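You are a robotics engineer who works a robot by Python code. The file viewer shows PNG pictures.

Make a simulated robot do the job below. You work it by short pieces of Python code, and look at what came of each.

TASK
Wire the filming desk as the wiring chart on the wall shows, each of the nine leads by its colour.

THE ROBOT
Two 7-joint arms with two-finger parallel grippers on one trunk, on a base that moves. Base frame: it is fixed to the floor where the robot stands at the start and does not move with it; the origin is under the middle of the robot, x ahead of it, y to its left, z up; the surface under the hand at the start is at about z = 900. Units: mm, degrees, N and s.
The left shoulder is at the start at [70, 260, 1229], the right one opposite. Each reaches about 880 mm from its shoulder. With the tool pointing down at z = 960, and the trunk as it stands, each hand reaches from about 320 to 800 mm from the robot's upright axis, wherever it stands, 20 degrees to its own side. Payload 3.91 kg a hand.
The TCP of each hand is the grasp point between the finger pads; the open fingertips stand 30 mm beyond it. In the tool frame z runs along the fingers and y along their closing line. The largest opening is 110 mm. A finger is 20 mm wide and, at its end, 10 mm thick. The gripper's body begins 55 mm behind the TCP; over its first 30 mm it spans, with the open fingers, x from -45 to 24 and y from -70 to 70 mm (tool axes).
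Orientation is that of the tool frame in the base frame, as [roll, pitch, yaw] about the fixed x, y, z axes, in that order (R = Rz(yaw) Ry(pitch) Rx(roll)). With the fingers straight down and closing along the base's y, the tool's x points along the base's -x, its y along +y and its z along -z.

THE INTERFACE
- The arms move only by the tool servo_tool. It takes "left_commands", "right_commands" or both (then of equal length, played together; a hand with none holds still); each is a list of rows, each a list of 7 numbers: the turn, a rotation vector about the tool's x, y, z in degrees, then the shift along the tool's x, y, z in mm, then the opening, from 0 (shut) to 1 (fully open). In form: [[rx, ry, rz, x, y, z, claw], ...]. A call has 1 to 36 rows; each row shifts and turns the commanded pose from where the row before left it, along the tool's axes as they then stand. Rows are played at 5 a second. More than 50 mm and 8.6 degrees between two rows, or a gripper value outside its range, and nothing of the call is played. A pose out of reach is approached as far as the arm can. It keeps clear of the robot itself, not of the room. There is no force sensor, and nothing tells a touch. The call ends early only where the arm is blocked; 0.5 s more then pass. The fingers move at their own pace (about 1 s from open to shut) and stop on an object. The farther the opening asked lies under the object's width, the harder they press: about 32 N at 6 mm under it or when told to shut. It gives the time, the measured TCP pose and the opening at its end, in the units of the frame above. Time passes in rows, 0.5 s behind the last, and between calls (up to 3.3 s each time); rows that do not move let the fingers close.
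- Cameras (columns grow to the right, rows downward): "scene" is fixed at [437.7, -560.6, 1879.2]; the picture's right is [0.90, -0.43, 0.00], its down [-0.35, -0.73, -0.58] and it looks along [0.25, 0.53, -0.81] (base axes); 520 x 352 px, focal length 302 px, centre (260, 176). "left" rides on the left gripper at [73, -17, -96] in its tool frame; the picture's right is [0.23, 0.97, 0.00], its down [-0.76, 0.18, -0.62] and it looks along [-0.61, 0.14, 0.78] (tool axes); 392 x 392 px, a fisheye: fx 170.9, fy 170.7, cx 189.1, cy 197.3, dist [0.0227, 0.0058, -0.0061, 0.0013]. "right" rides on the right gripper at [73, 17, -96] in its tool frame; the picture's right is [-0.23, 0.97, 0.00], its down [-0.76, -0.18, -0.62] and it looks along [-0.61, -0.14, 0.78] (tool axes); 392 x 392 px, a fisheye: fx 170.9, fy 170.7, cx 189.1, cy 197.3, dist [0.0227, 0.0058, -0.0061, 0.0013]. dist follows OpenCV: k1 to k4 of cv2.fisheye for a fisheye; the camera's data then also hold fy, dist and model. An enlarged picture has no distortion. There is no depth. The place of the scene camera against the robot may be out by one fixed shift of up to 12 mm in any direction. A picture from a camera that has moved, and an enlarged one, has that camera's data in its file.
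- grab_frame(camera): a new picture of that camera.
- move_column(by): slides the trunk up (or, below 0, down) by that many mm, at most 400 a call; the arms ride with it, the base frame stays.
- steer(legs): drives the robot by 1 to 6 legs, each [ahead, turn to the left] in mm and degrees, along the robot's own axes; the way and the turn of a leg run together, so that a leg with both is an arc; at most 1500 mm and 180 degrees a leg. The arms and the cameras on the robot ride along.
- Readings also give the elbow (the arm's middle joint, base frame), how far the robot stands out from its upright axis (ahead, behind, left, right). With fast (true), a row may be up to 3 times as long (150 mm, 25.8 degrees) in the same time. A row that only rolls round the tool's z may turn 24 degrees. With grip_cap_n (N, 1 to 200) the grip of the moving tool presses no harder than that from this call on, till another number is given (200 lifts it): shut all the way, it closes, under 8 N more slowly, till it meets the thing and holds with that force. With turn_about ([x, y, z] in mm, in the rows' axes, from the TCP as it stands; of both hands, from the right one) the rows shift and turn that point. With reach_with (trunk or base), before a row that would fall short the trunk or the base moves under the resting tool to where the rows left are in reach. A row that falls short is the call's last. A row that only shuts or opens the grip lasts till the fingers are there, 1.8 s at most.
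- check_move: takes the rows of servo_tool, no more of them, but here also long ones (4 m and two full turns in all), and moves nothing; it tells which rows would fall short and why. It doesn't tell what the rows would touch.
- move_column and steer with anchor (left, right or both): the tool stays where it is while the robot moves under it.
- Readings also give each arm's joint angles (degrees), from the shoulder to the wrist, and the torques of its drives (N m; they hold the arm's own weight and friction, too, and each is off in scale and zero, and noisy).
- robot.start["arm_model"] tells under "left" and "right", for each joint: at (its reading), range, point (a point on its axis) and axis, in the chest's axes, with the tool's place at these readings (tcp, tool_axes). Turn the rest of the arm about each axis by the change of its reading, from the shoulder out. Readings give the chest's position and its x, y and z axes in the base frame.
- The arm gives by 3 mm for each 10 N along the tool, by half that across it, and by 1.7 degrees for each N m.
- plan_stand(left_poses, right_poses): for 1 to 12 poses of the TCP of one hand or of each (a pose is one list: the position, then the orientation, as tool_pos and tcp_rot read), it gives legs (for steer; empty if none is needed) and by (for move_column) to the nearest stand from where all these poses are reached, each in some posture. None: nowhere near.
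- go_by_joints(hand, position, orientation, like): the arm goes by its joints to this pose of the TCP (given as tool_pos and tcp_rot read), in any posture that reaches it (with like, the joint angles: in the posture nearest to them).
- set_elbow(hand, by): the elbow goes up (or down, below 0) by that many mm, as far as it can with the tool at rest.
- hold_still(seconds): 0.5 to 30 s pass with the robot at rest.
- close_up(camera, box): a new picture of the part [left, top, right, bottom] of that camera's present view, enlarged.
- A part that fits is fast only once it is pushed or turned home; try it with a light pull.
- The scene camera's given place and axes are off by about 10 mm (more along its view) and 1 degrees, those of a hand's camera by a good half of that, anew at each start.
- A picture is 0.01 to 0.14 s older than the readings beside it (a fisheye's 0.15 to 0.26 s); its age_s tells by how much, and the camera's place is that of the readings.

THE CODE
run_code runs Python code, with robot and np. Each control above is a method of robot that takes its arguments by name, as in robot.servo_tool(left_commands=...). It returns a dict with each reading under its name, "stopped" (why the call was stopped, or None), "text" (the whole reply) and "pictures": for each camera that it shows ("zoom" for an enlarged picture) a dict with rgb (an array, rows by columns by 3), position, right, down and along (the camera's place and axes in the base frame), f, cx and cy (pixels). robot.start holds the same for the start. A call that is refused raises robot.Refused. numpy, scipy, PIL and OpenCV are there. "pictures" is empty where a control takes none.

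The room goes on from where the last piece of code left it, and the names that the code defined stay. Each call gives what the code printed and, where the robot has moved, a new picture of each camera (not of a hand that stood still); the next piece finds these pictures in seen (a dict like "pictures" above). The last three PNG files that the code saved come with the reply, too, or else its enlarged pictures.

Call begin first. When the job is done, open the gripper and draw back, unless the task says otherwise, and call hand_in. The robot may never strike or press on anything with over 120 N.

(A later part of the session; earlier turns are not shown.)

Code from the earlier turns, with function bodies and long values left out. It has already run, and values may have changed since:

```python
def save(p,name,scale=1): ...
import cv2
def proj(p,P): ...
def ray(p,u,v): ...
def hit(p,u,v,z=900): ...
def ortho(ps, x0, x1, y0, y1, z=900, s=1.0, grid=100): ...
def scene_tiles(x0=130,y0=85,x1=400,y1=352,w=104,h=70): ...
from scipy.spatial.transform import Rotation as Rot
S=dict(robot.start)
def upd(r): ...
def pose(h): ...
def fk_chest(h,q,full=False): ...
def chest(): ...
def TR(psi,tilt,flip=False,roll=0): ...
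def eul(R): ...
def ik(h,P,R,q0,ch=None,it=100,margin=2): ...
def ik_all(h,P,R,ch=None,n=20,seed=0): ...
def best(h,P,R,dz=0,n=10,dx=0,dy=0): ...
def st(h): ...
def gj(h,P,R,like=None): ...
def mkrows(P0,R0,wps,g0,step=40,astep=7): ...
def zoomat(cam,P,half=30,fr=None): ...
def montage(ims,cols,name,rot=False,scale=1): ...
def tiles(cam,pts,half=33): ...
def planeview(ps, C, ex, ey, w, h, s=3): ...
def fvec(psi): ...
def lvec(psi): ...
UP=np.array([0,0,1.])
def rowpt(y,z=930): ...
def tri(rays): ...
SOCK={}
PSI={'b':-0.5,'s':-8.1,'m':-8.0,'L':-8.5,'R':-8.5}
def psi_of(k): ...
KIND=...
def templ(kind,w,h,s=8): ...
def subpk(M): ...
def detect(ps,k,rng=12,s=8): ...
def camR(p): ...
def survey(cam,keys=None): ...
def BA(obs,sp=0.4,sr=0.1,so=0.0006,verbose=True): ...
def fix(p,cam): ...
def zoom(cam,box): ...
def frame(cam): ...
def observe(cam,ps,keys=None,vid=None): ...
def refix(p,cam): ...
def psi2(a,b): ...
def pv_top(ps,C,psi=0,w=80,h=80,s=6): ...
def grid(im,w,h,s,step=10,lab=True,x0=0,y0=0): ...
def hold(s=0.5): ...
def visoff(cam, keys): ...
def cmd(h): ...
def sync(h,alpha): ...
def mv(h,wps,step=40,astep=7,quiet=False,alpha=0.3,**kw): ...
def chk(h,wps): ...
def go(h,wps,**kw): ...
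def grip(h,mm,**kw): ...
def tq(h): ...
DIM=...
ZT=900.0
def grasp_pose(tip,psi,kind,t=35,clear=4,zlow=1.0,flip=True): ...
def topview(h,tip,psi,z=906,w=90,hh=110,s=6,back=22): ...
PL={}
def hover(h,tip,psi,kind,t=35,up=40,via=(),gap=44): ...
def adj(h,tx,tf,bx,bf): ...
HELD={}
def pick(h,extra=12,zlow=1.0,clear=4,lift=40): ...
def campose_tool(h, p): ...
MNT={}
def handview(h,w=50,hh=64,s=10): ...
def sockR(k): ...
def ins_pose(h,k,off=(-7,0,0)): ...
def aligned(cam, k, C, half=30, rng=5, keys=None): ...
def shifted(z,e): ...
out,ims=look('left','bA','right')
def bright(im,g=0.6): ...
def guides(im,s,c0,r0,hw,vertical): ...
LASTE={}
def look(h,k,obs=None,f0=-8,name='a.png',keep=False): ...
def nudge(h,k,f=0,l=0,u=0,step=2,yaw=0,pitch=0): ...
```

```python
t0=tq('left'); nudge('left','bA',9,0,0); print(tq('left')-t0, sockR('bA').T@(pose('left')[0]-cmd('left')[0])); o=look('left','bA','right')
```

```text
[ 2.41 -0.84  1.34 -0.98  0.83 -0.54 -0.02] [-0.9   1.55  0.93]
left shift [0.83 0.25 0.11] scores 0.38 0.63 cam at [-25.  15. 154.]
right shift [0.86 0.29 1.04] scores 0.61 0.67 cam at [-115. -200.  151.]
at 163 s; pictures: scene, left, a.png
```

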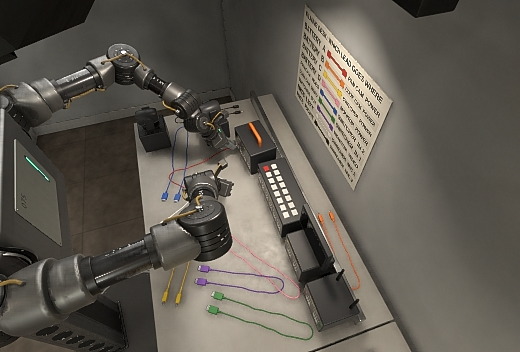

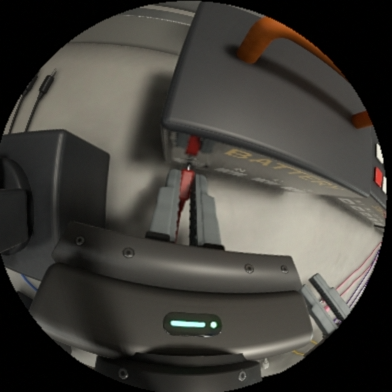

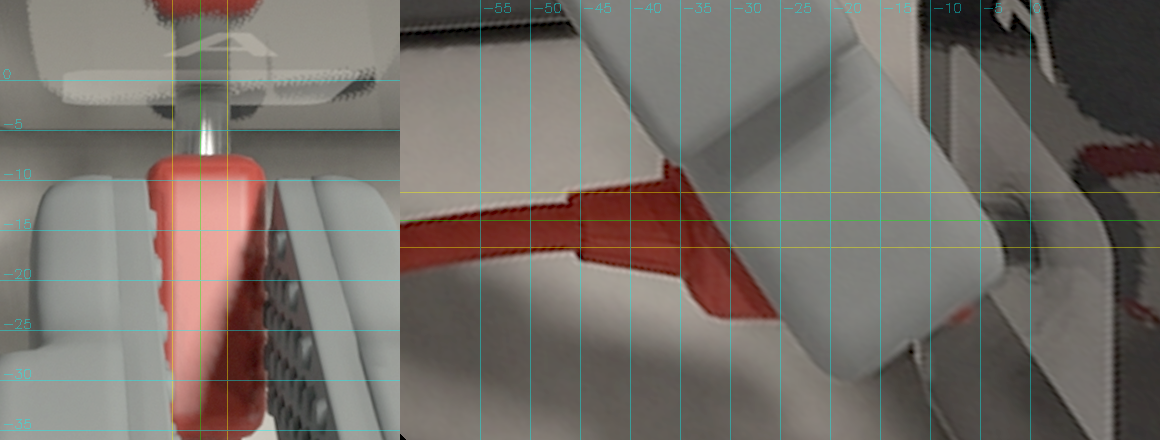

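```python
def look(h,k,obs=None,f0=-8,name='a.png',keep=False):
    Rs=sockR(k); C=SOCK[k]+Rs[:,0]*(f0-5); ims=[]; out={}; d=DIM[KIND[k]]
    for cam in [h]+([obs] if obs else []):
        z,e,sc,sc2=aligned(cam,k,C); v=Rs.T@(z['position']-SOCK[k]); how='det'
        if sc2>0.86 and not keep: LASTE[cam]=(z['position']+e,z['position'],cmd(cam)[0].copy()); z=shifted(z,e)
        elif cam in LASTE and np.linalg.norm(cmd(cam)[0]-LASTE[cam][2])<0.01 and cam!=h: z=shifted(z,LASTE[cam][0]-z['position']); how='kept'
        else: how='raw'
        print(cam,how,'shift',Rs.T@e,'scores %.2f %.2f'%(sc,sc2),'cam at',v.round(0))
        out[cam]=z
        if cam==h: ims.append(guides(bright(planeview(z,SOCK[k]-Rs[:,0]*14,-Rs[:,1],Rs[:,0],40,44,10)),10,200,80,d['pw']/2,True))
        else: ims.append(guides(bright(planeview(z,SOCK[k]-Rs[:,0]*25,Rs[:,0],UP,76,44,10)),10,630,220,d['ph']/2,False))
    save(np.hstack(ims),name); return out
LASTE['right']=(o['right']['position']+sockR('bA')@[1.07,0.38,1.31],None,cmd('right')[0].copy())
nudge('left','bA',7,0,0); print(tq('left')-t0, sockR('bA').T@(pose('left')[0]-cmd('left')[0])); o=look('left','bA','right',keep=True)
```

```text
[ 3.18 -1.16  2.01 -1.57  1.51 -0.78 -0.03] [-2.44 -0.16  0.33]
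left raw shift [ 0.48 -2.    0.25] scores 0.24 0.37 cam at [-19.  15. 154.]
right kept shift [-0.17  2.26  2.87] scores 0.33 -0.11 cam at [-115. -201.  152.]
at 165 s; pictures: scene, left, a.png
```

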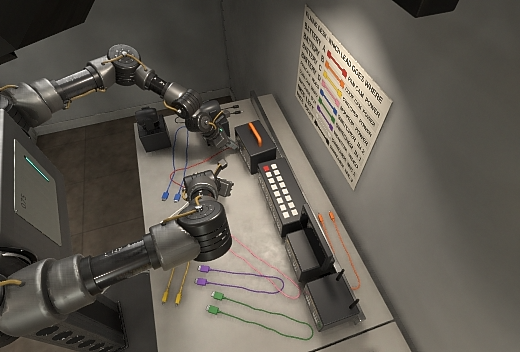

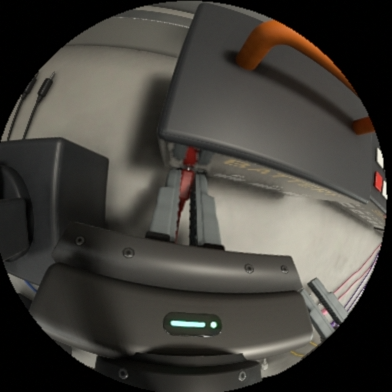

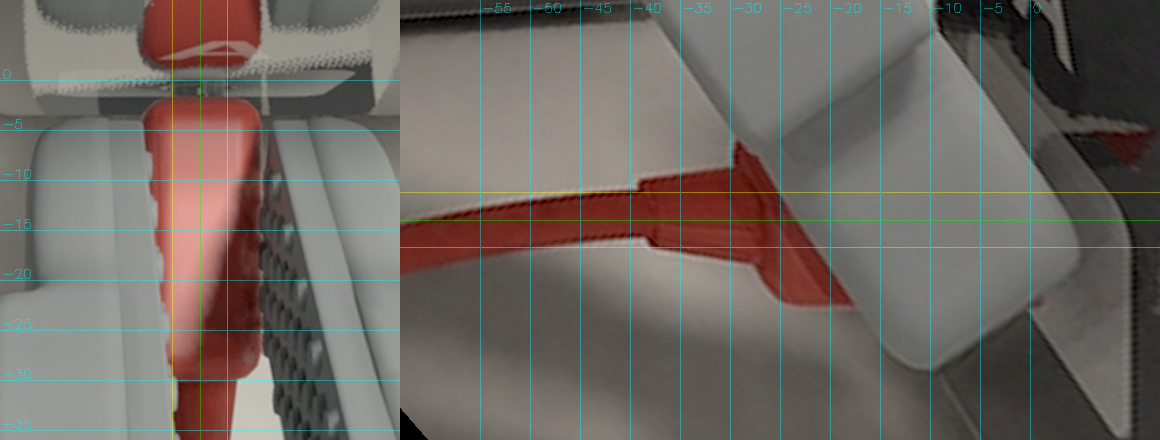

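```python
def raws(h,k,obs):
    C=SOCK[k]; return [zoomat(h,C,22),zoomat(obs,C,14)]
a=raws('left','bA','right')
nudge('left','bA',2.5,0,0); print(tq('left')-t0, sockR('bA').T@(pose('left')[0]-cmd('left')[0]))
b=raws('left','bA','right')
montage([bright(x['rgb']) for x in (a[0],b[0],a[1],b[1])],4,'a.png')
```

```text
left at [684.6 243.4 964.3] err [-4.14  0.01 -0.57] rot err [0.19 0.68 0.12] gap 10.8
[ 3.59 -1.53  2.1  -2.02  1.61 -0.88 -0.01] [-4.14 -0.13 -0.57]
at 167 s; pictures: scene, a.png
```

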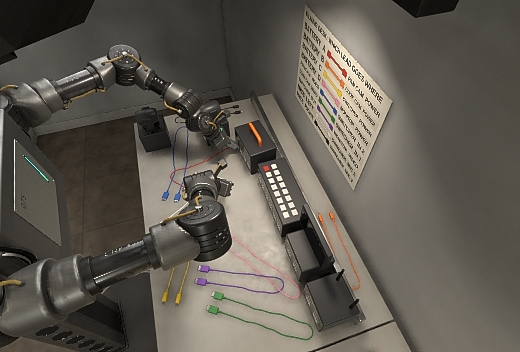

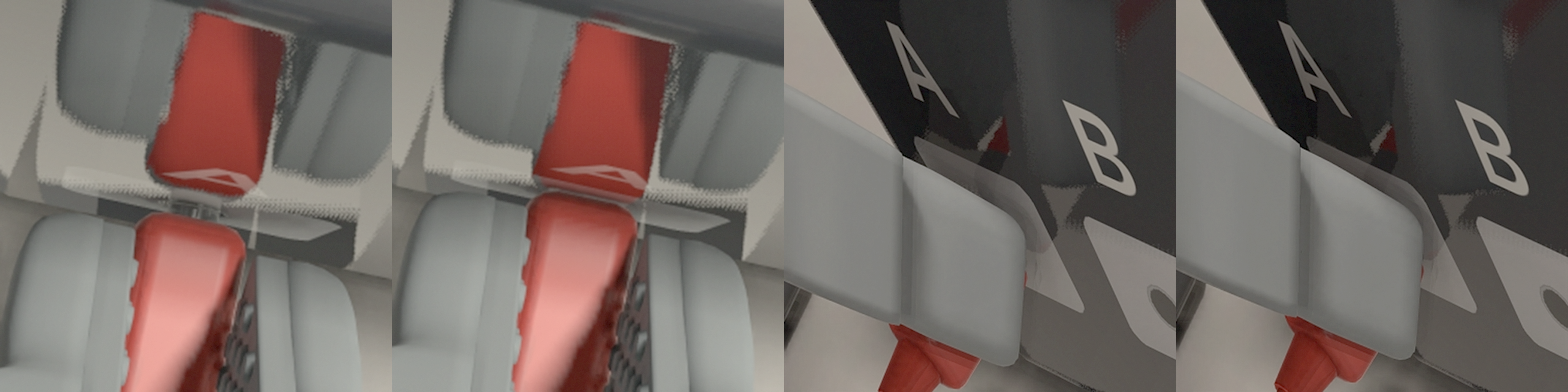

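```python
nudge('left','bA',1.5,0,0); print(tq('left')-t0); a=raws('left','bA','right')
nudge('left','bA',-5.5,0,0); print(tq('left')-t0); b=raws('left','bA','right')
nudge('left','bA',-2.5,0,0); print(tq('left')-t0); c=raws('left','bA','right')
montage([bright(x['rgb']) for x in (a[0],b[0],c[0],c[1])],4,'a.png')
```

```text
left at [684.7 243.5 964.4] err [-5.54  0.16 -0.47] rot err [ 0.02  0.69 -0.1 ] gap 10.8
[ 4.42 -0.91  2.41 -3.06  1.96 -1.34 -0.03]
[ 2.75  0.16  1.16 -0.45  0.55 -0.46 -0.01]
[ 0.35 -0.21  0.12  0.64 -0.24  0.26 -0.02]
at 170 s; pictures: scene, a.png
```

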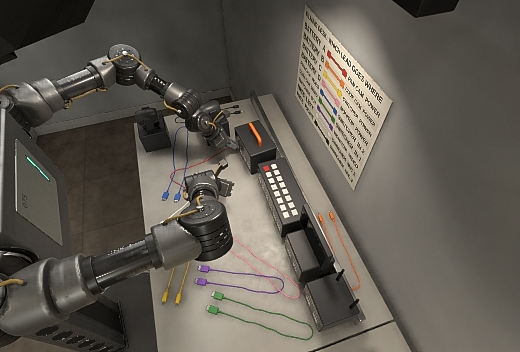

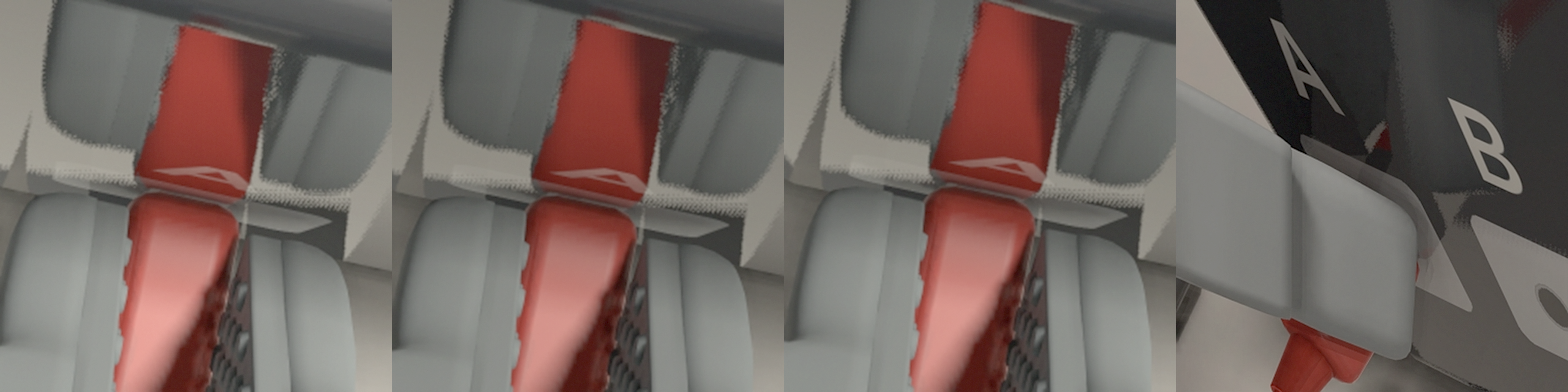

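```python
nudge('left','bA',-1.5,0,0); print(tq('left')-t0); a=raws('left','bA','right')
nudge('left','bA',2.5,0,0)
def release(h,k,extra=9,up=45):
    d=DIM[KIND[k]]; grip(h,d['W']+extra); hold(); P,R=cmd(h); Rs=sockR(k)
    mv(h,[(P+UP*14-Rs[:,0]*4,R,None,7),(P+UP*up-Rs[:,0]*25,R,None,15)],quiet=True); hold(); HELD.pop(h,None)
release('left','bA')
b=raws('left','bA','right')
montage([bright(x['rgb']) for x in (a[0],b[0],b[1])],3,'a.png')
```

```text
[-1.59 -0.22 -0.88  2.21 -0.91  0.83 -0.04]
at 176 s; pictures: scene, left, a.png
```

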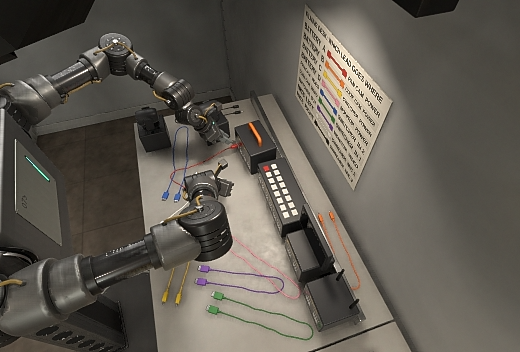

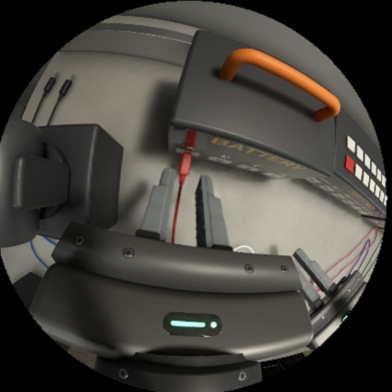

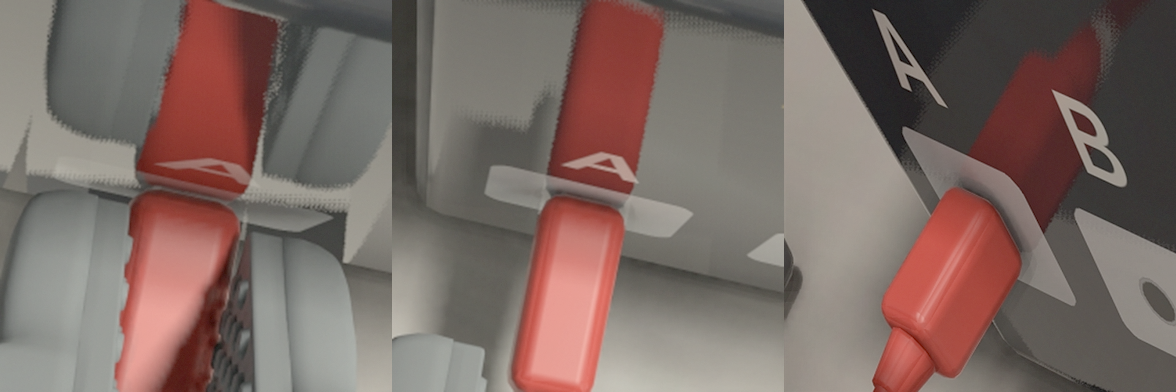

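```python
SOFF=np.array([-4,3.5,0])
def overview(name='map.png',s=1.0,box=(130,85,400,352),ext=(230,950,-600,640)):
    ps=[shifted(p,SOFF) for p in scene_tiles(*box,w=130,h=88)]
    save(ortho(ps,*ext,z=904,s=s),name); return ps
go('left',[([600,230,1130],TR(-2,25,True)),([470,260,1230],TR(0,10,True))],quiet=True)
go('right',[([540,0,1060],TR(20,30,True)),([400,-150,1200],TR(-60,0,True))],quiet=True)
for tip,psi in(([263,-229],-122),([298,-254],-122)):
    for t in(35,25):
        P,R=grasp_pose(tip,psi,'dc',t); print(tip,t,chk('right',[(P+UP*100,R),(P,R)]))
ps=overview()
```

```text
[263, -229] 35 every row is in reach
[263, -229] 25 every row is in reach
[298, -254] 35 every row is in reach
[298, -254] 25 every row is in reach
at 182 s; pictures: scene, right, left, map.png
```

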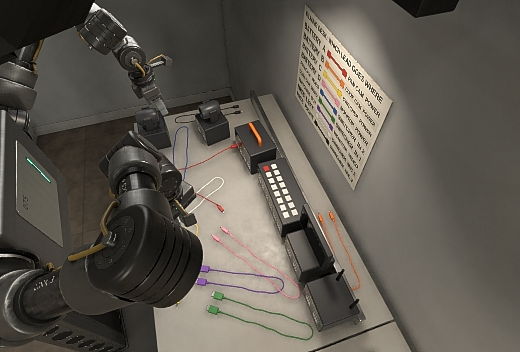

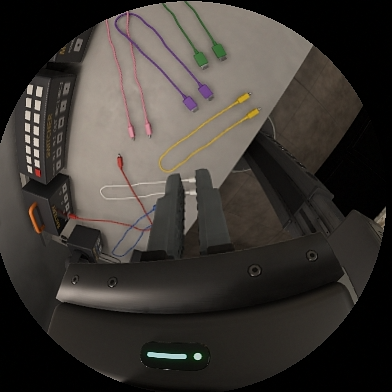

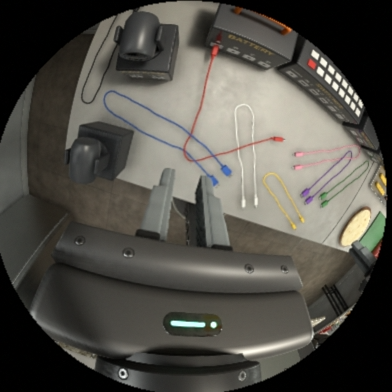

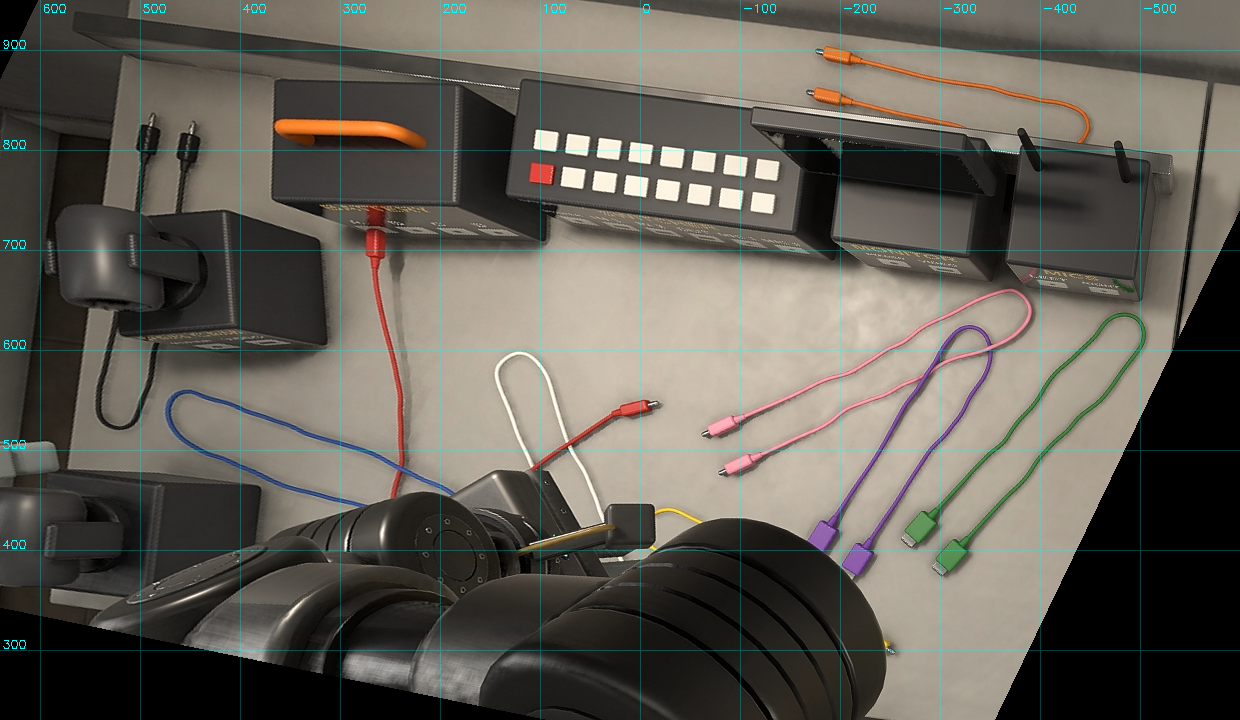

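```python
go('right',[([380,-380,1200],TR(-30,0,True))],quiet=True)
hover('left',[546,-20],-80,'dc',via=[([520,120,1150],TR(-60,25,True))])
```

```text
at 188 s; pictures: scene, right, left, top.png
```

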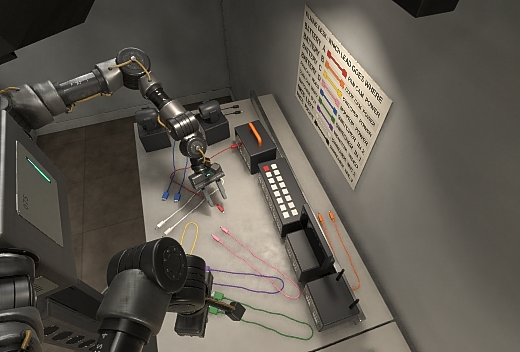

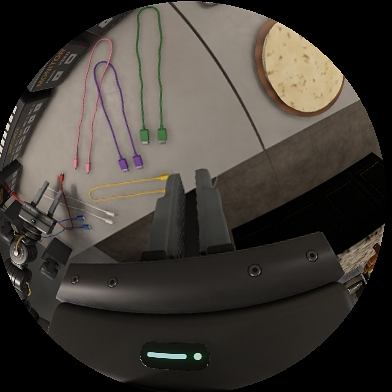

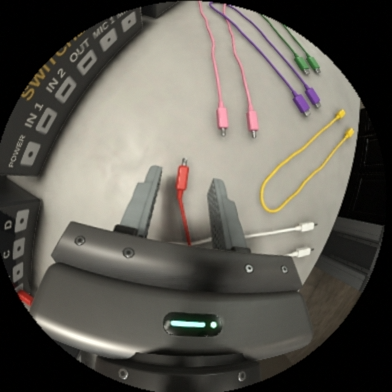

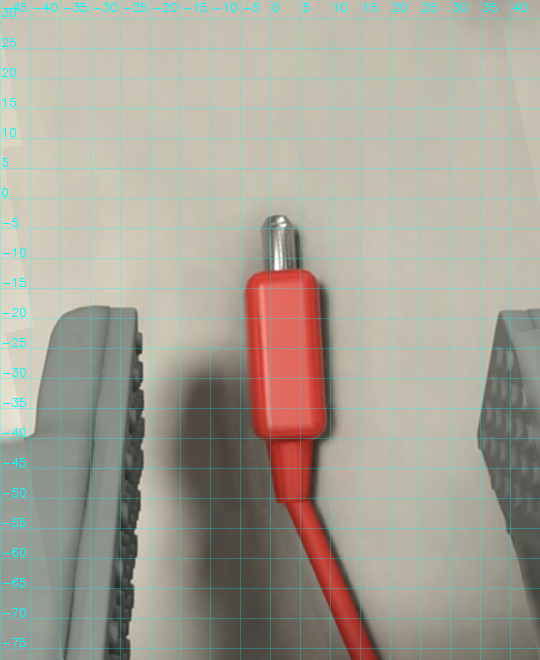

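```python
def pick(h,extra=12,zlow=1.0,clear=5,lift=40,show=True):
    p=PL[h]; d=DIM[p['kind']]; P,R=grasp_pose(p['tip'],p['psi'],p['kind'],p['t'],clear,zlow); g=(d['W']+extra)/110
    go(h,[(P+UP*25,R,g)],quiet=True); hold()
    mv(h,[(P+UP*6,R,g,12),(P,R,g,3)],quiet=True,alpha=0); hold(); e=pose(h)[0]-P
    grip(h,0); hold()
    tip=np.array([*p['tip'],ZT+d['H']/2]); tt=R.T@(tip-P); tt[1]=0
    HELD[h]=dict(kind=p['kind'],tip=tt,t=p['t'],Rp=R.T@np.stack([fvec(p['psi']),lvec(p['psi']),UP],1))
    mv(h,[(P+UP*lift,R,0,12)],quiet=True); hold()
    print('picked; err at grasp',e,'gap',S[h+'_finger_gap'])
    if show: save(handview(h),'hand.png')
def tp(h,tip,psi,pitch=0):
    # tool pose that puts the held plug's tip at tip with heading psi
    H=HELD[h]; Rs=np.stack([fvec(psi),lvec(psi),UP],1)@Rot.from_rotvec([0,-np.radians(pitch),0]).as_matrix(); R=Rs@H['Rp'].T
    return np.array(tip,float)-R@H['tip'],R
def hmap(h,ext,name='map.png',s=1.3,z=903):
    save(ortho(frame(h),*ext,z=z,s=s),name)
adj('left',1.2,-2.8,3.6,-50); pick('left',show=False)
go('left',[tp('left',[510,-190,965],-95)],step=20,quiet=True); hold()
save(zoomat('scene',[520,120,900],62),'a.png',1.6)
```

```text
picked; err at grasp [ 0.17 -0.05 -1.31] gap 10.7
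at 197 s; pictures: scene, left, a.png
```

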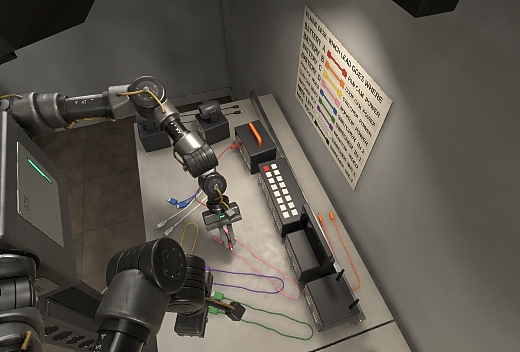

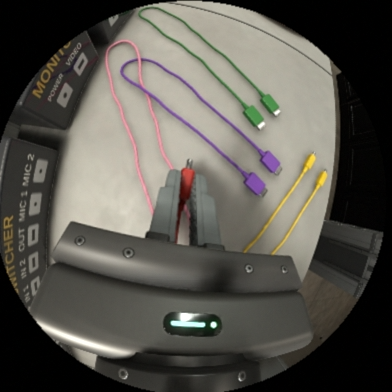

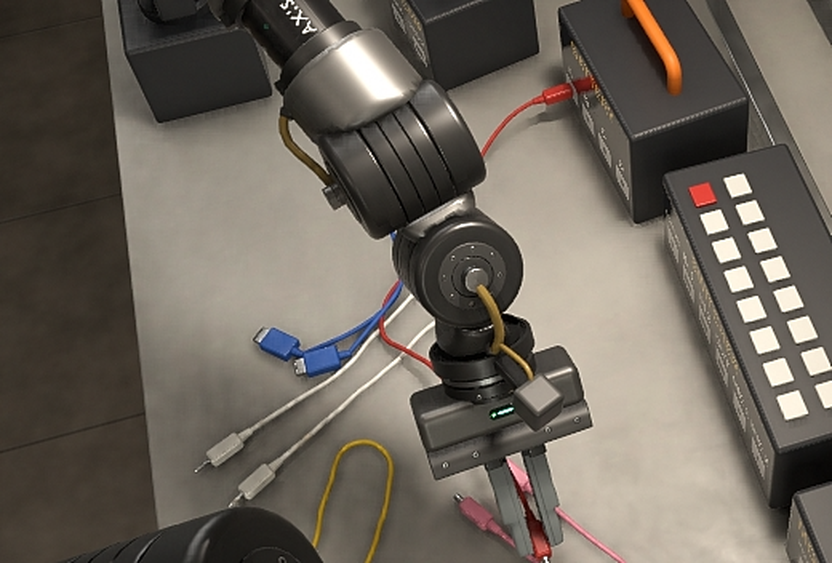

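```python
a=zoomat('right',[480,100,900],35); b=zoomat('scene',[470,90,900],25)
montage([a,b],2,'a.png',scale=1.5)
```

```text
at 197 s; pictures: a.png
```

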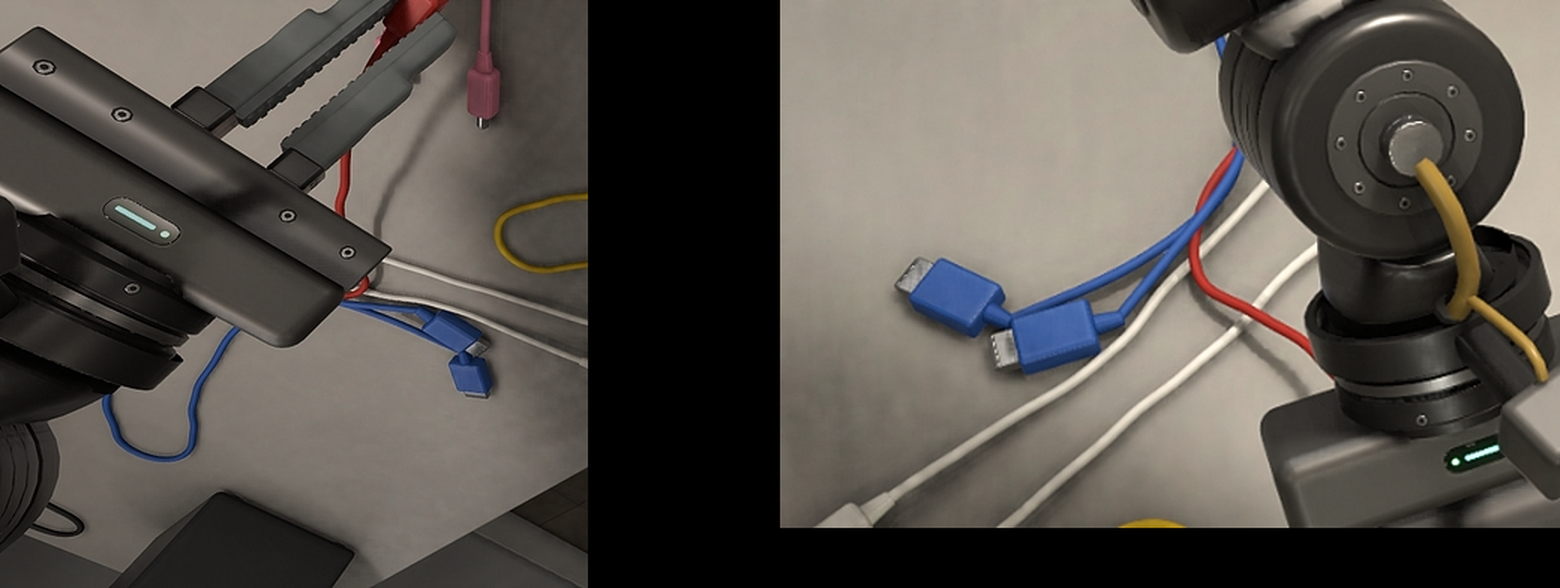

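```python
go('left',[tp('left',[500,-130,990],-40),tp('left',[490,-90,1000],5)],step=20,quiet=True); hold()
t=tiles('left',[[x,y,900] for x in(400,480,560,640) for y in(50,130,210,290)],40)
save(ortho([frame('left')]+t,330,720,-120,450,z=903,s=2),'a.png')
```

```text
left hand would fall short: row 5 (row 5: joint 2, 5 at its end (1 is at the shoulder); short by 3.0 mm and 4.0 degrees; the last pose is in reach with the trunk moved by 50.0 mm; with reach_with the robot looks for a place from which the rows are in reach)
Traceback (most recent call last):
  File "code48", line 2, in <module>
    go('left',[tp('left',[500,-130,990],-40),tp('left',[490,-90,1000],5)],step=20,quiet=True); hold()
    ~~^^^^^^^^^^^^^^^^^^^^^^^^^^^^^^^^^^^^^^^^^^^^^^^^^^^^^^^^^^^^^^^^^^^^^^^^^^^^^^^^^^^^^^^
  File "code30", line 24, in go
    if 'every row is in reach' not in c: print(c); raise RuntimeError('not in reach')
                                                   ^^^^^^^^^^^^^^^^^^^^^^^^^^^^^^^^^^
RuntimeError: not in reach
at 197 s; pictures: scene
```

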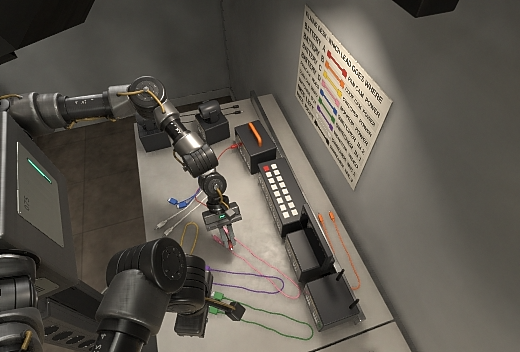

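```python
go('left',[tp('left',[520,-130,990],-50),tp('left',[530,-70,1010],-15)],step=20,quiet=True); hold()
t=tiles('left',[[x,y,900] for x in(400,480,560,640) for y in(50,130,210,290)],40)
def orthoz(h,t,ext,z=903,s=2,grid=100):
    a=ortho(frame(h),*ext,z=z,s=s,grid=0); x0,x1,y0,y1=ext
    b=planeview(t,[(x0+x1)/2,(y0+y1)/2,z],-lvec(0),fvec(0),y1-y0,x1-x0,s); a=a[:b.shape[0],:b.shape[1]]; m=b.sum(2)>0; a[m]=b[m]
    return a
def gridxy(im,ext,s,step=50):
    x0,x1,y0,y1=ext; o=im.copy(); im=im.copy()
    for x in np.arange(np.ceil(x0/step)*step,x1,step):
        r=int(round((x1-x)*s)); cv2.line(o,(0,r),(o.shape[1],r),(0,255,255),1)
        for q in(o,im): cv2.putText(q,str(int(x)),(2,r-2),0,0.4,(0,255,255),1)
    for y in np.arange(np.ceil(y0/step)*step,y1,step):
        c=int(round((y1-y)*s)); cv2.line(o,(c,0),(c,o.shape[0]),(0,255,255),1)
        for q in(o,im): cv2.putText(q,str(int(y)),(c+2,12),0,0.4,(0,255,255),1)
    return cv2.addWeighted(im,0.78,o,0.22,0)
def hmap(h,ext,s=2,name='map.png',z=903):
    x0,x1,y0,y1=ext
    t=tiles(h,[[x,y,900] for x in np.arange(x0+30,x1,60) for y in np.arange(y0+30,y1,60)],42)
    save(gridxy(bright(orthoz(h,t,ext,z,s),0.8),ext,s),name)
hmap('left',(330,720,-120,450))
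```

```text
at 201 s; pictures: scene, left, map.png
```

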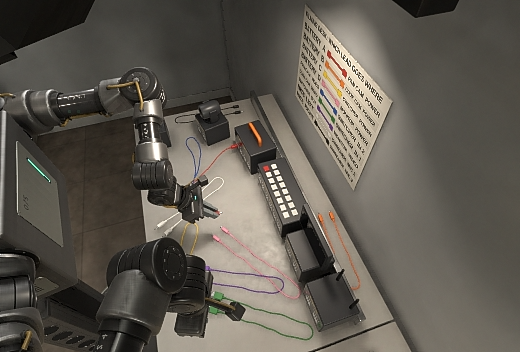

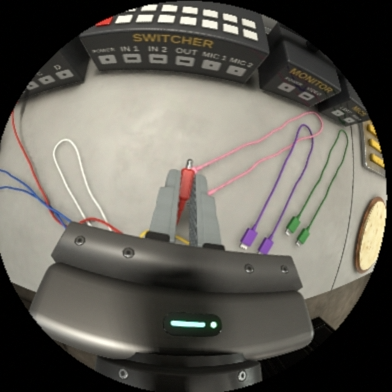

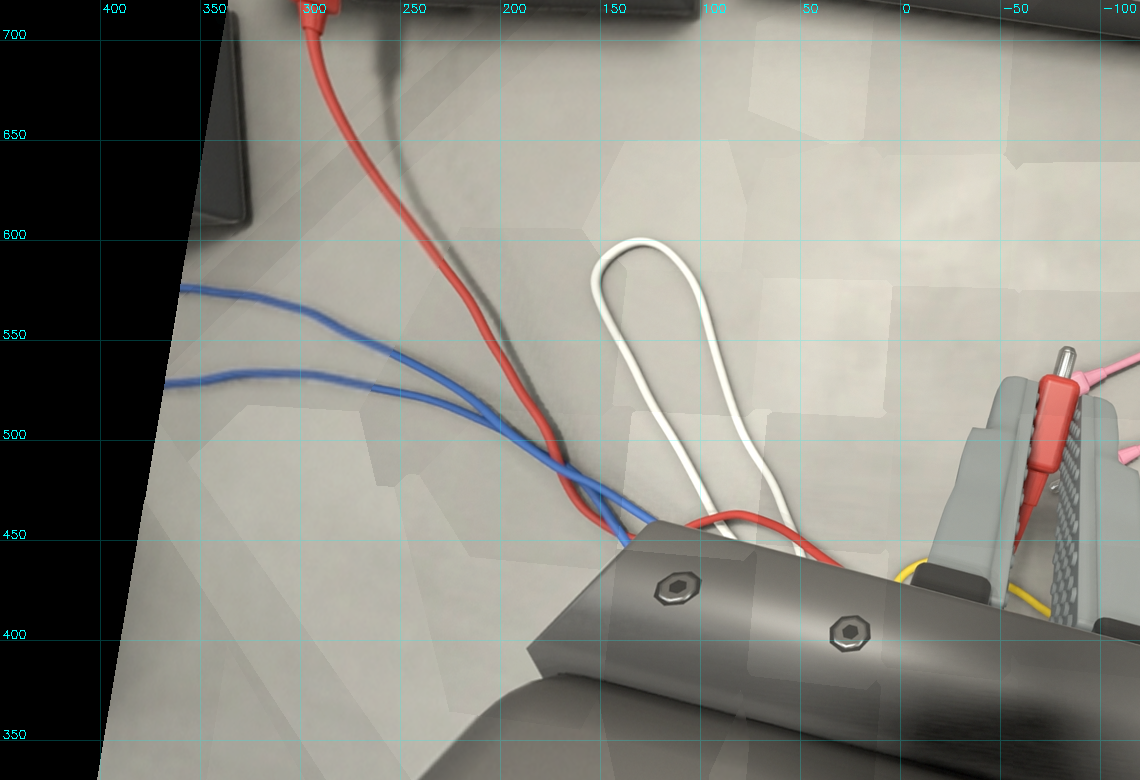

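```python
go('left',[tp('left',[560,-130,990],-60),tp('left',[560,-200,975],-100),tp('left',[555,-272,975],-102)],step=18,quiet=True); hold()
go('left',[tp('left',[570,-190,1000],-70),tp('left',[580,-120,1030],-20)],step=20,quiet=True); hold()
hmap('left',(330,720,-120,450),s=1.6)
```

```text
left hand would fall short: row 5 (row 5: joint 2 at its end (1 is at the shoulder); short by 6.0 mm and 0.0 degrees; the last pose is in reach with the trunk moved by -50.0 mm; with reach_with the robot looks for a place from which the rows are in reach)
Traceback (most recent call last):
  File "code50", line 2, in <module>
    go('left',[tp('left',[560,-130,990],-60),tp('left',[560,-200,975],-100),tp('left',[555,-272,975],-102)],step=18,quiet=True); hold()
    ~~^^^^^^^^^^^^^^^^^^^^^^^^^^^^^^^^^^^^^^^^^^^^^^^^^^^^^^^^^^^^^^^^^^^^^^^^^^^^^^^^^^^^^^^^^^^^^^^^^^^^^^^^^^^^^^^^^^^^^^^^^
  File "code30", line 24, in go
    if 'every row is in reach' not in c: print(c); raise RuntimeError('not in reach')
                                                   ^^^^^^^^^^^^^^^^^^^^^^^^^^^^^^^^^^
RuntimeError: not in reach
at 201 s; pictures: scene
```

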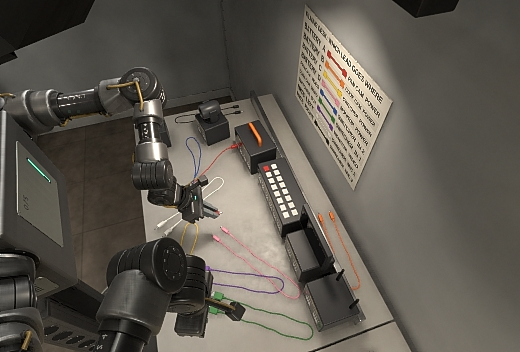

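```python
go('left',[tp('left',[560,-130,990],-60),tp('left',[560,-200,990],-100),tp('left',[555,-262,1020],-102)],step=18,quiet=True); hold()
go('left',[tp('left',[570,-190,1020],-70),tp('left',[580,-120,1030],-20)],step=20,quiet=True); hold()
hmap('left',(330,720,-120,450),s=1.6)
```

```text
at 209 s; pictures: scene, left, map.png
```

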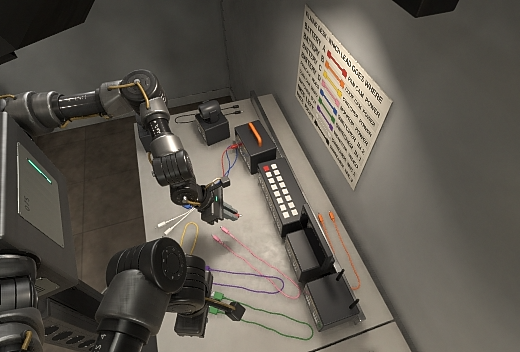

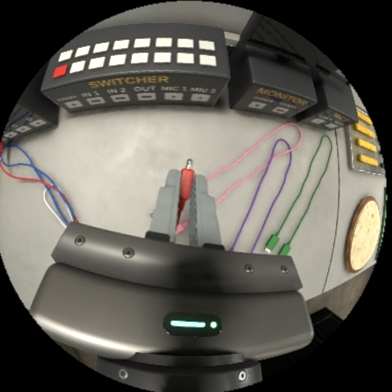

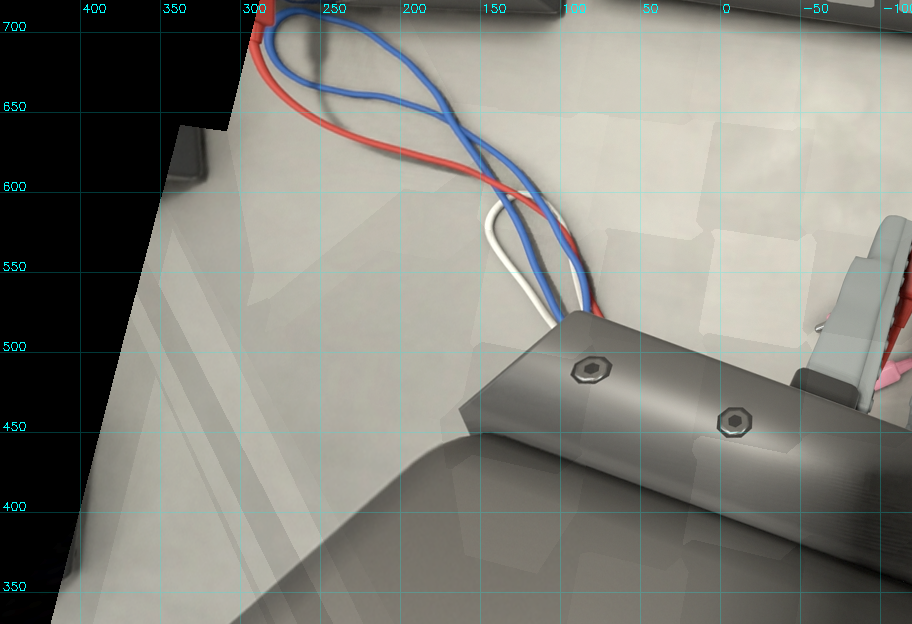

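```python
go('left',[tp('left',[600,-130,1040],-80)],step=20,quiet=True)
w=[([340,-200,1150],TR(20,10,True)),([370,-60,1060],TR(35,25,True))]
print(chk('right',w))
a=zoomat('scene',[450,30,920],32); b=zoomat('right',[480,0,920],35)
montage([a,b],2,'a.png',scale=1.5)
```

```text
right hand would fall short: row 2, 3, 4, 5 (row 2: joint 3, 4 at its end (1 is at the shoulder); short by 44.0 mm and 11.0 degrees; another posture of the arm reaches the last pose; with reach_with the robot looks for a place from which the rows are in reach)
at 212 s; pictures: scene, left, a.png
```

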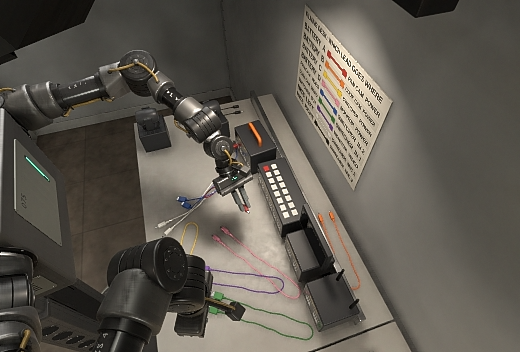

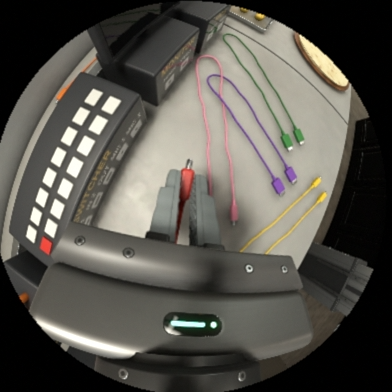

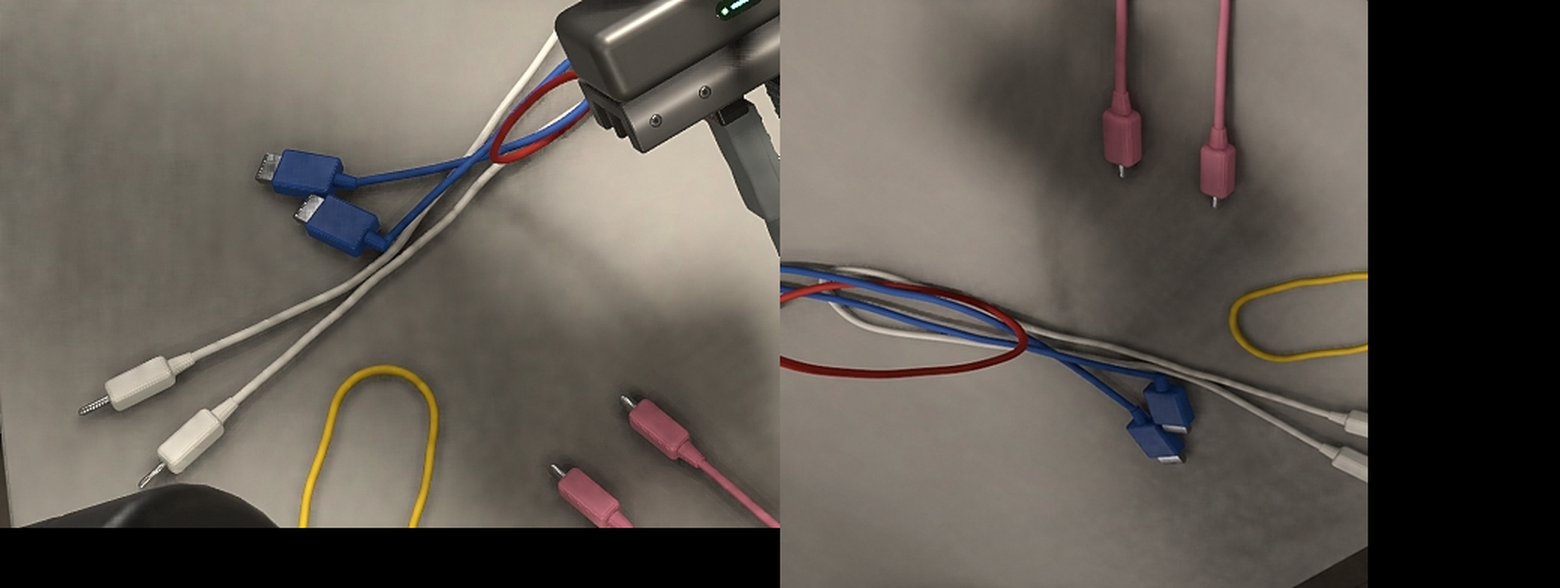

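```python
a=zoomat('right',[600,120,905],14); b=zoomat('right',[670,200,905],16); c=zoomat('right',[520,80,905],14)
montage([bright(x['rgb'],0.75) for x in(b,a,c)],3,'a.png',scale=1.25)
```

```text
at 212 s; pictures: a.png
```

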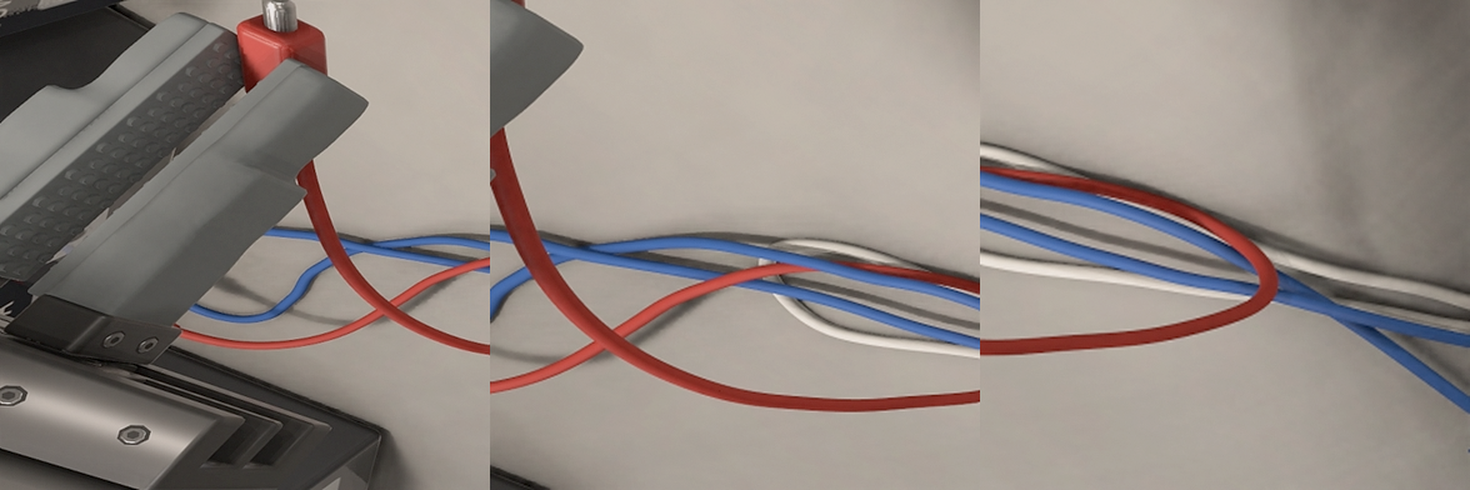

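```python
def put(h,tip,psi,extra=14,up=50,dz=0.7):
    d=DIM[HELD[h]['kind']]; z=ZT+d['H']/2+dz
    go(h,[(*tp(h,[*tip,z+15],psi),None,20),(*tp(h,[*tip,z],psi),None,5)],quiet=True); hold()
    grip(h,d['W']+extra); P,R=cmd(h); mv(h,[(P+UP*15,R,None,8),(P+UP*up,R,None,20)],quiet=True); HELD.pop(h)
go('left',[tp('left',[625,-160,980],-72)],step=20,quiet=True)
put('left',[625,-160],-72,up=80)
go('left',[([500,130,1080],TR(-60,30,True)),([470,150,1050],TR(-30,38,True))],quiet=True); hold()
hmap('left',(300,720,-200,330),s=2.2)
```

```text
at 221 s; pictures: scene, left, map.png
```

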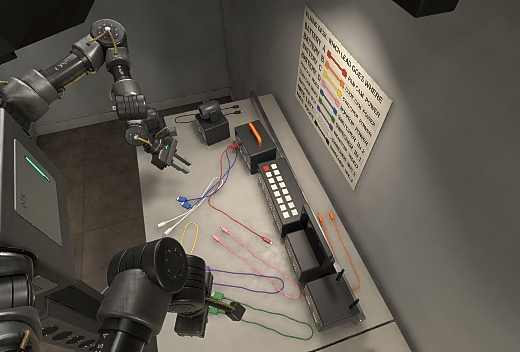

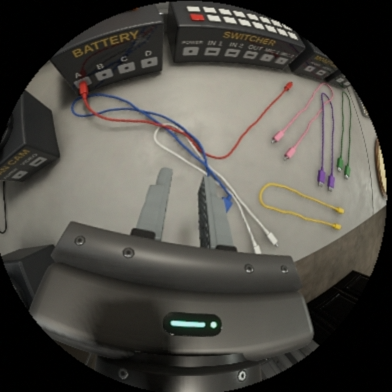

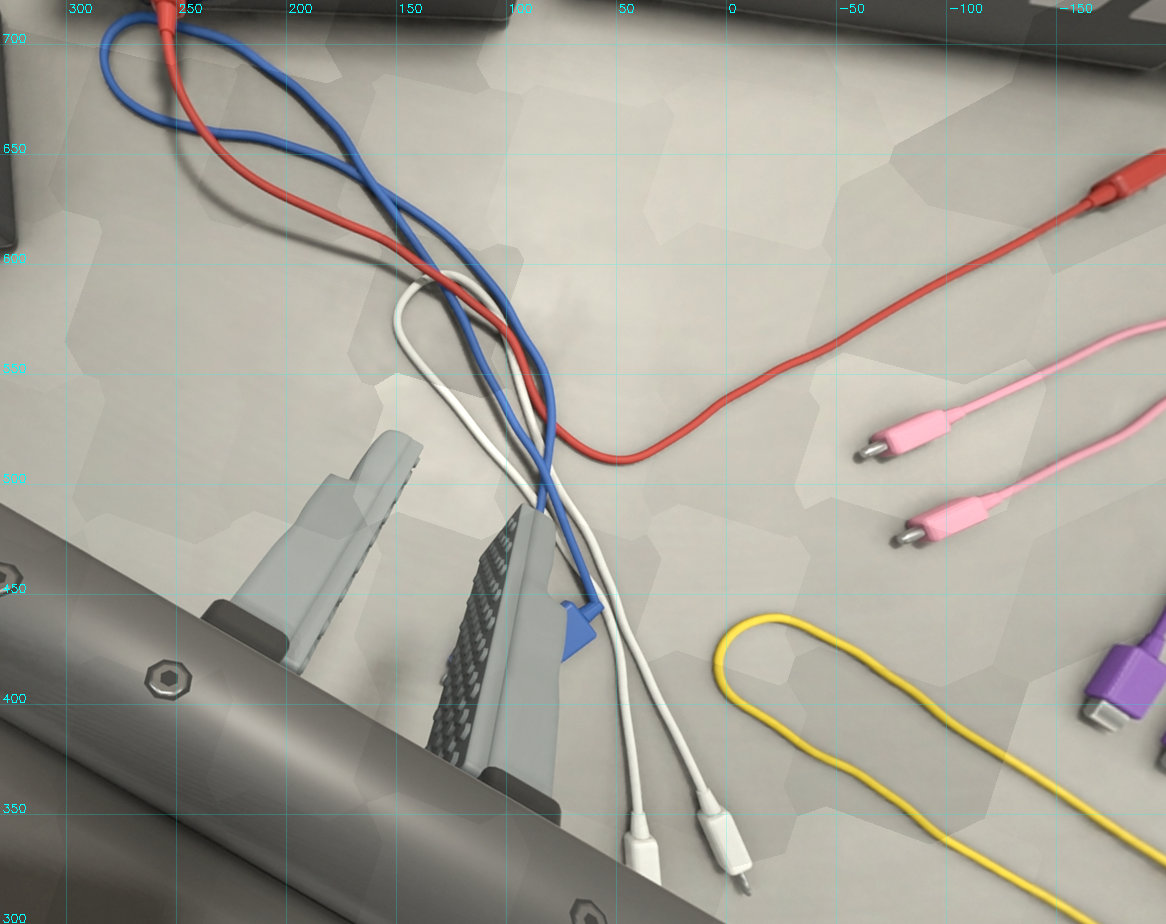

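```python
def smap(ext,s=4,name='map.png',z=905,step=20):
    x0,x1,y0,y1=ext
    t=[shifted(p,SOFF) for p in tiles('scene',[[x,y,900] for x in np.arange(x0+40,x1,80) for y in np.arange(y0+40,y1,80)],30)]
    im=planeview(t,[(x0+x1)/2,(y0+y1)/2,z],-lvec(0),fvec(0),y1-y0,x1-x0,s)
    save(gridxy(bright(im,0.8),ext,s,step),name)
smap((340,560,0,200))
```

```text
at 221 s; pictures: map.png
```

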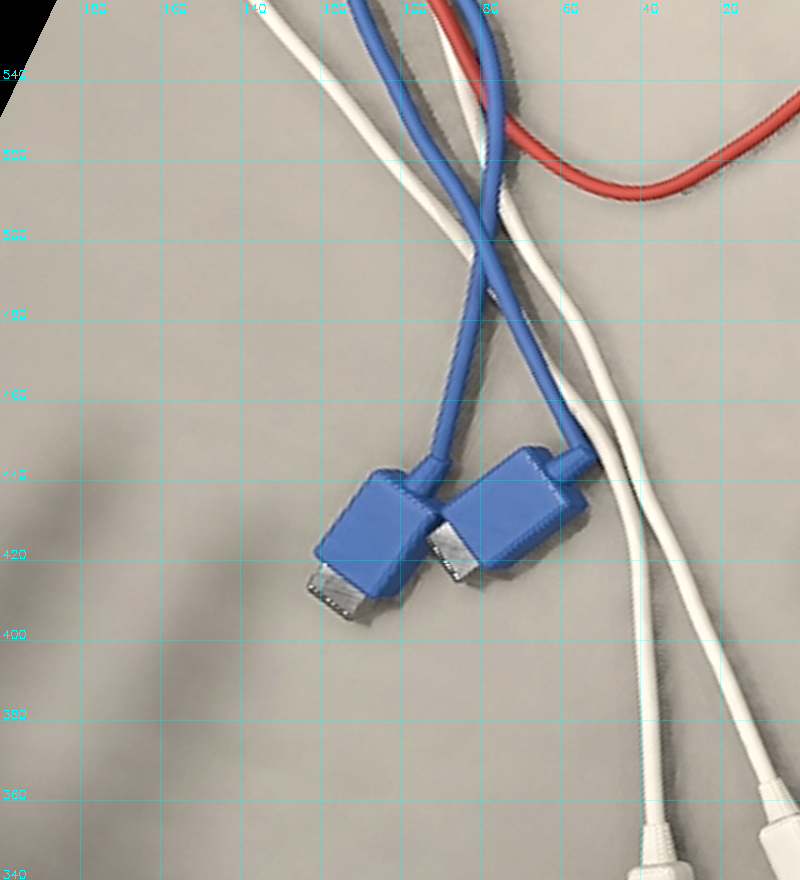

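```python
def hover0(h,C,psi,up=40,gap=44,via=(),t=0,z=905):
    R=TR(psi,t,True); P=np.array([C[0],C[1],ZT+1+10*np.sin(np.radians(t))+up])-R[:,2]*30
    go(h,list(via)+[(P,R,gap/110)],quiet=True); hold()
    save(topview(h,C,psi,z,w=100,hh=100,back=0),'top.png')
hover0('left',[434,71],-56,gap=60)
```

```text
at 225 s; pictures: scene, left, top.png
```

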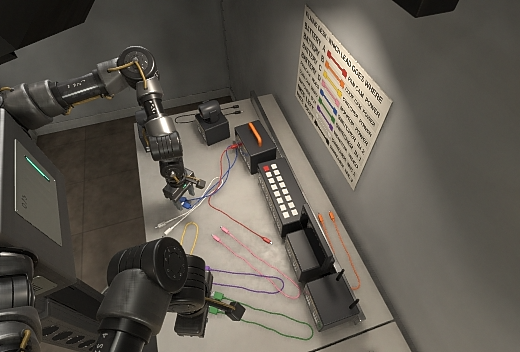

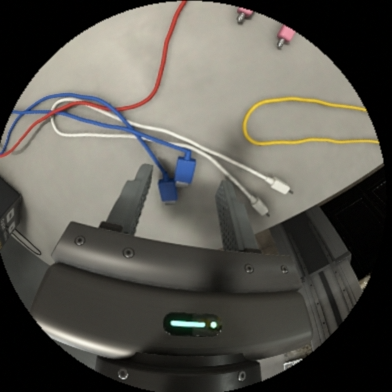

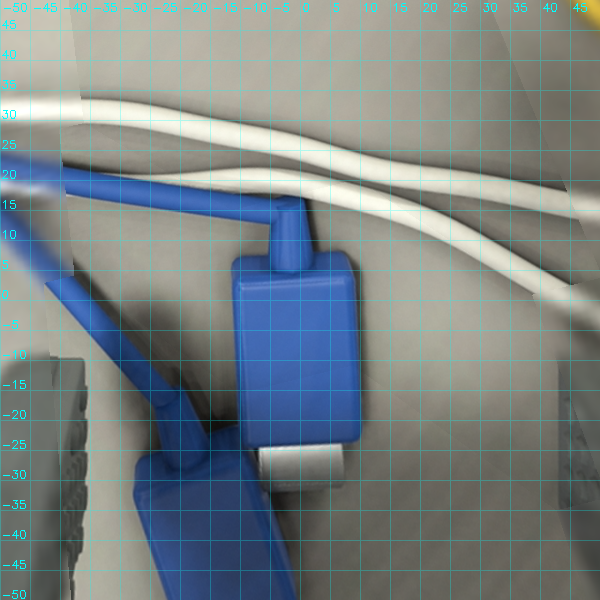

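```python
DIM['v'].update(W=20,H=10,L=30,pin=8)
def pinch(h,C,psi,gap,t=0,zlow=1.0,lift=30,close=0,**kw):
    R=TR(psi,t,True); P=np.array([C[0],C[1],ZT+zlow+10*np.sin(np.radians(t))])-R[:,2]*30
    go(h,[(P+UP*22,R,gap/110)],quiet=True); hold()
    mv(h,[(P+UP*6,R,None,12),(P,R,None,3)],quiet=True,alpha=0); hold()
    grip(h,close,**kw); hold(); mv(h,[(P+UP*lift,R,None,10)],quiet=True); print('gap',S[h+'_finger_gap']); return P,R
def off(C,psi,x,f): return np.array(C[:2],float)+(-lvec(psi)*x+fvec(psi)*f)[:2]
P,R=pinch('left',off([434,71],-56,-0.8,-1.5),-55,28,lift=35)
R2=TR(-10,0,True)
go('left',[([425,140,975],TR(-30,0,True)),([435,215,950],R2),([435,215,932],R2,None,6)],step=15,quiet=True); hold()
grip('left',36); mv('left',[([435,215,950],R2,None,8),([440,230,1050],R2),([480,260,1150],TR(-10,15,True))],quiet=True)
smap((340,720,-20,320),s=2.6)
```

```text
gap 18.9
at 236 s; pictures: scene, left, map.png
```

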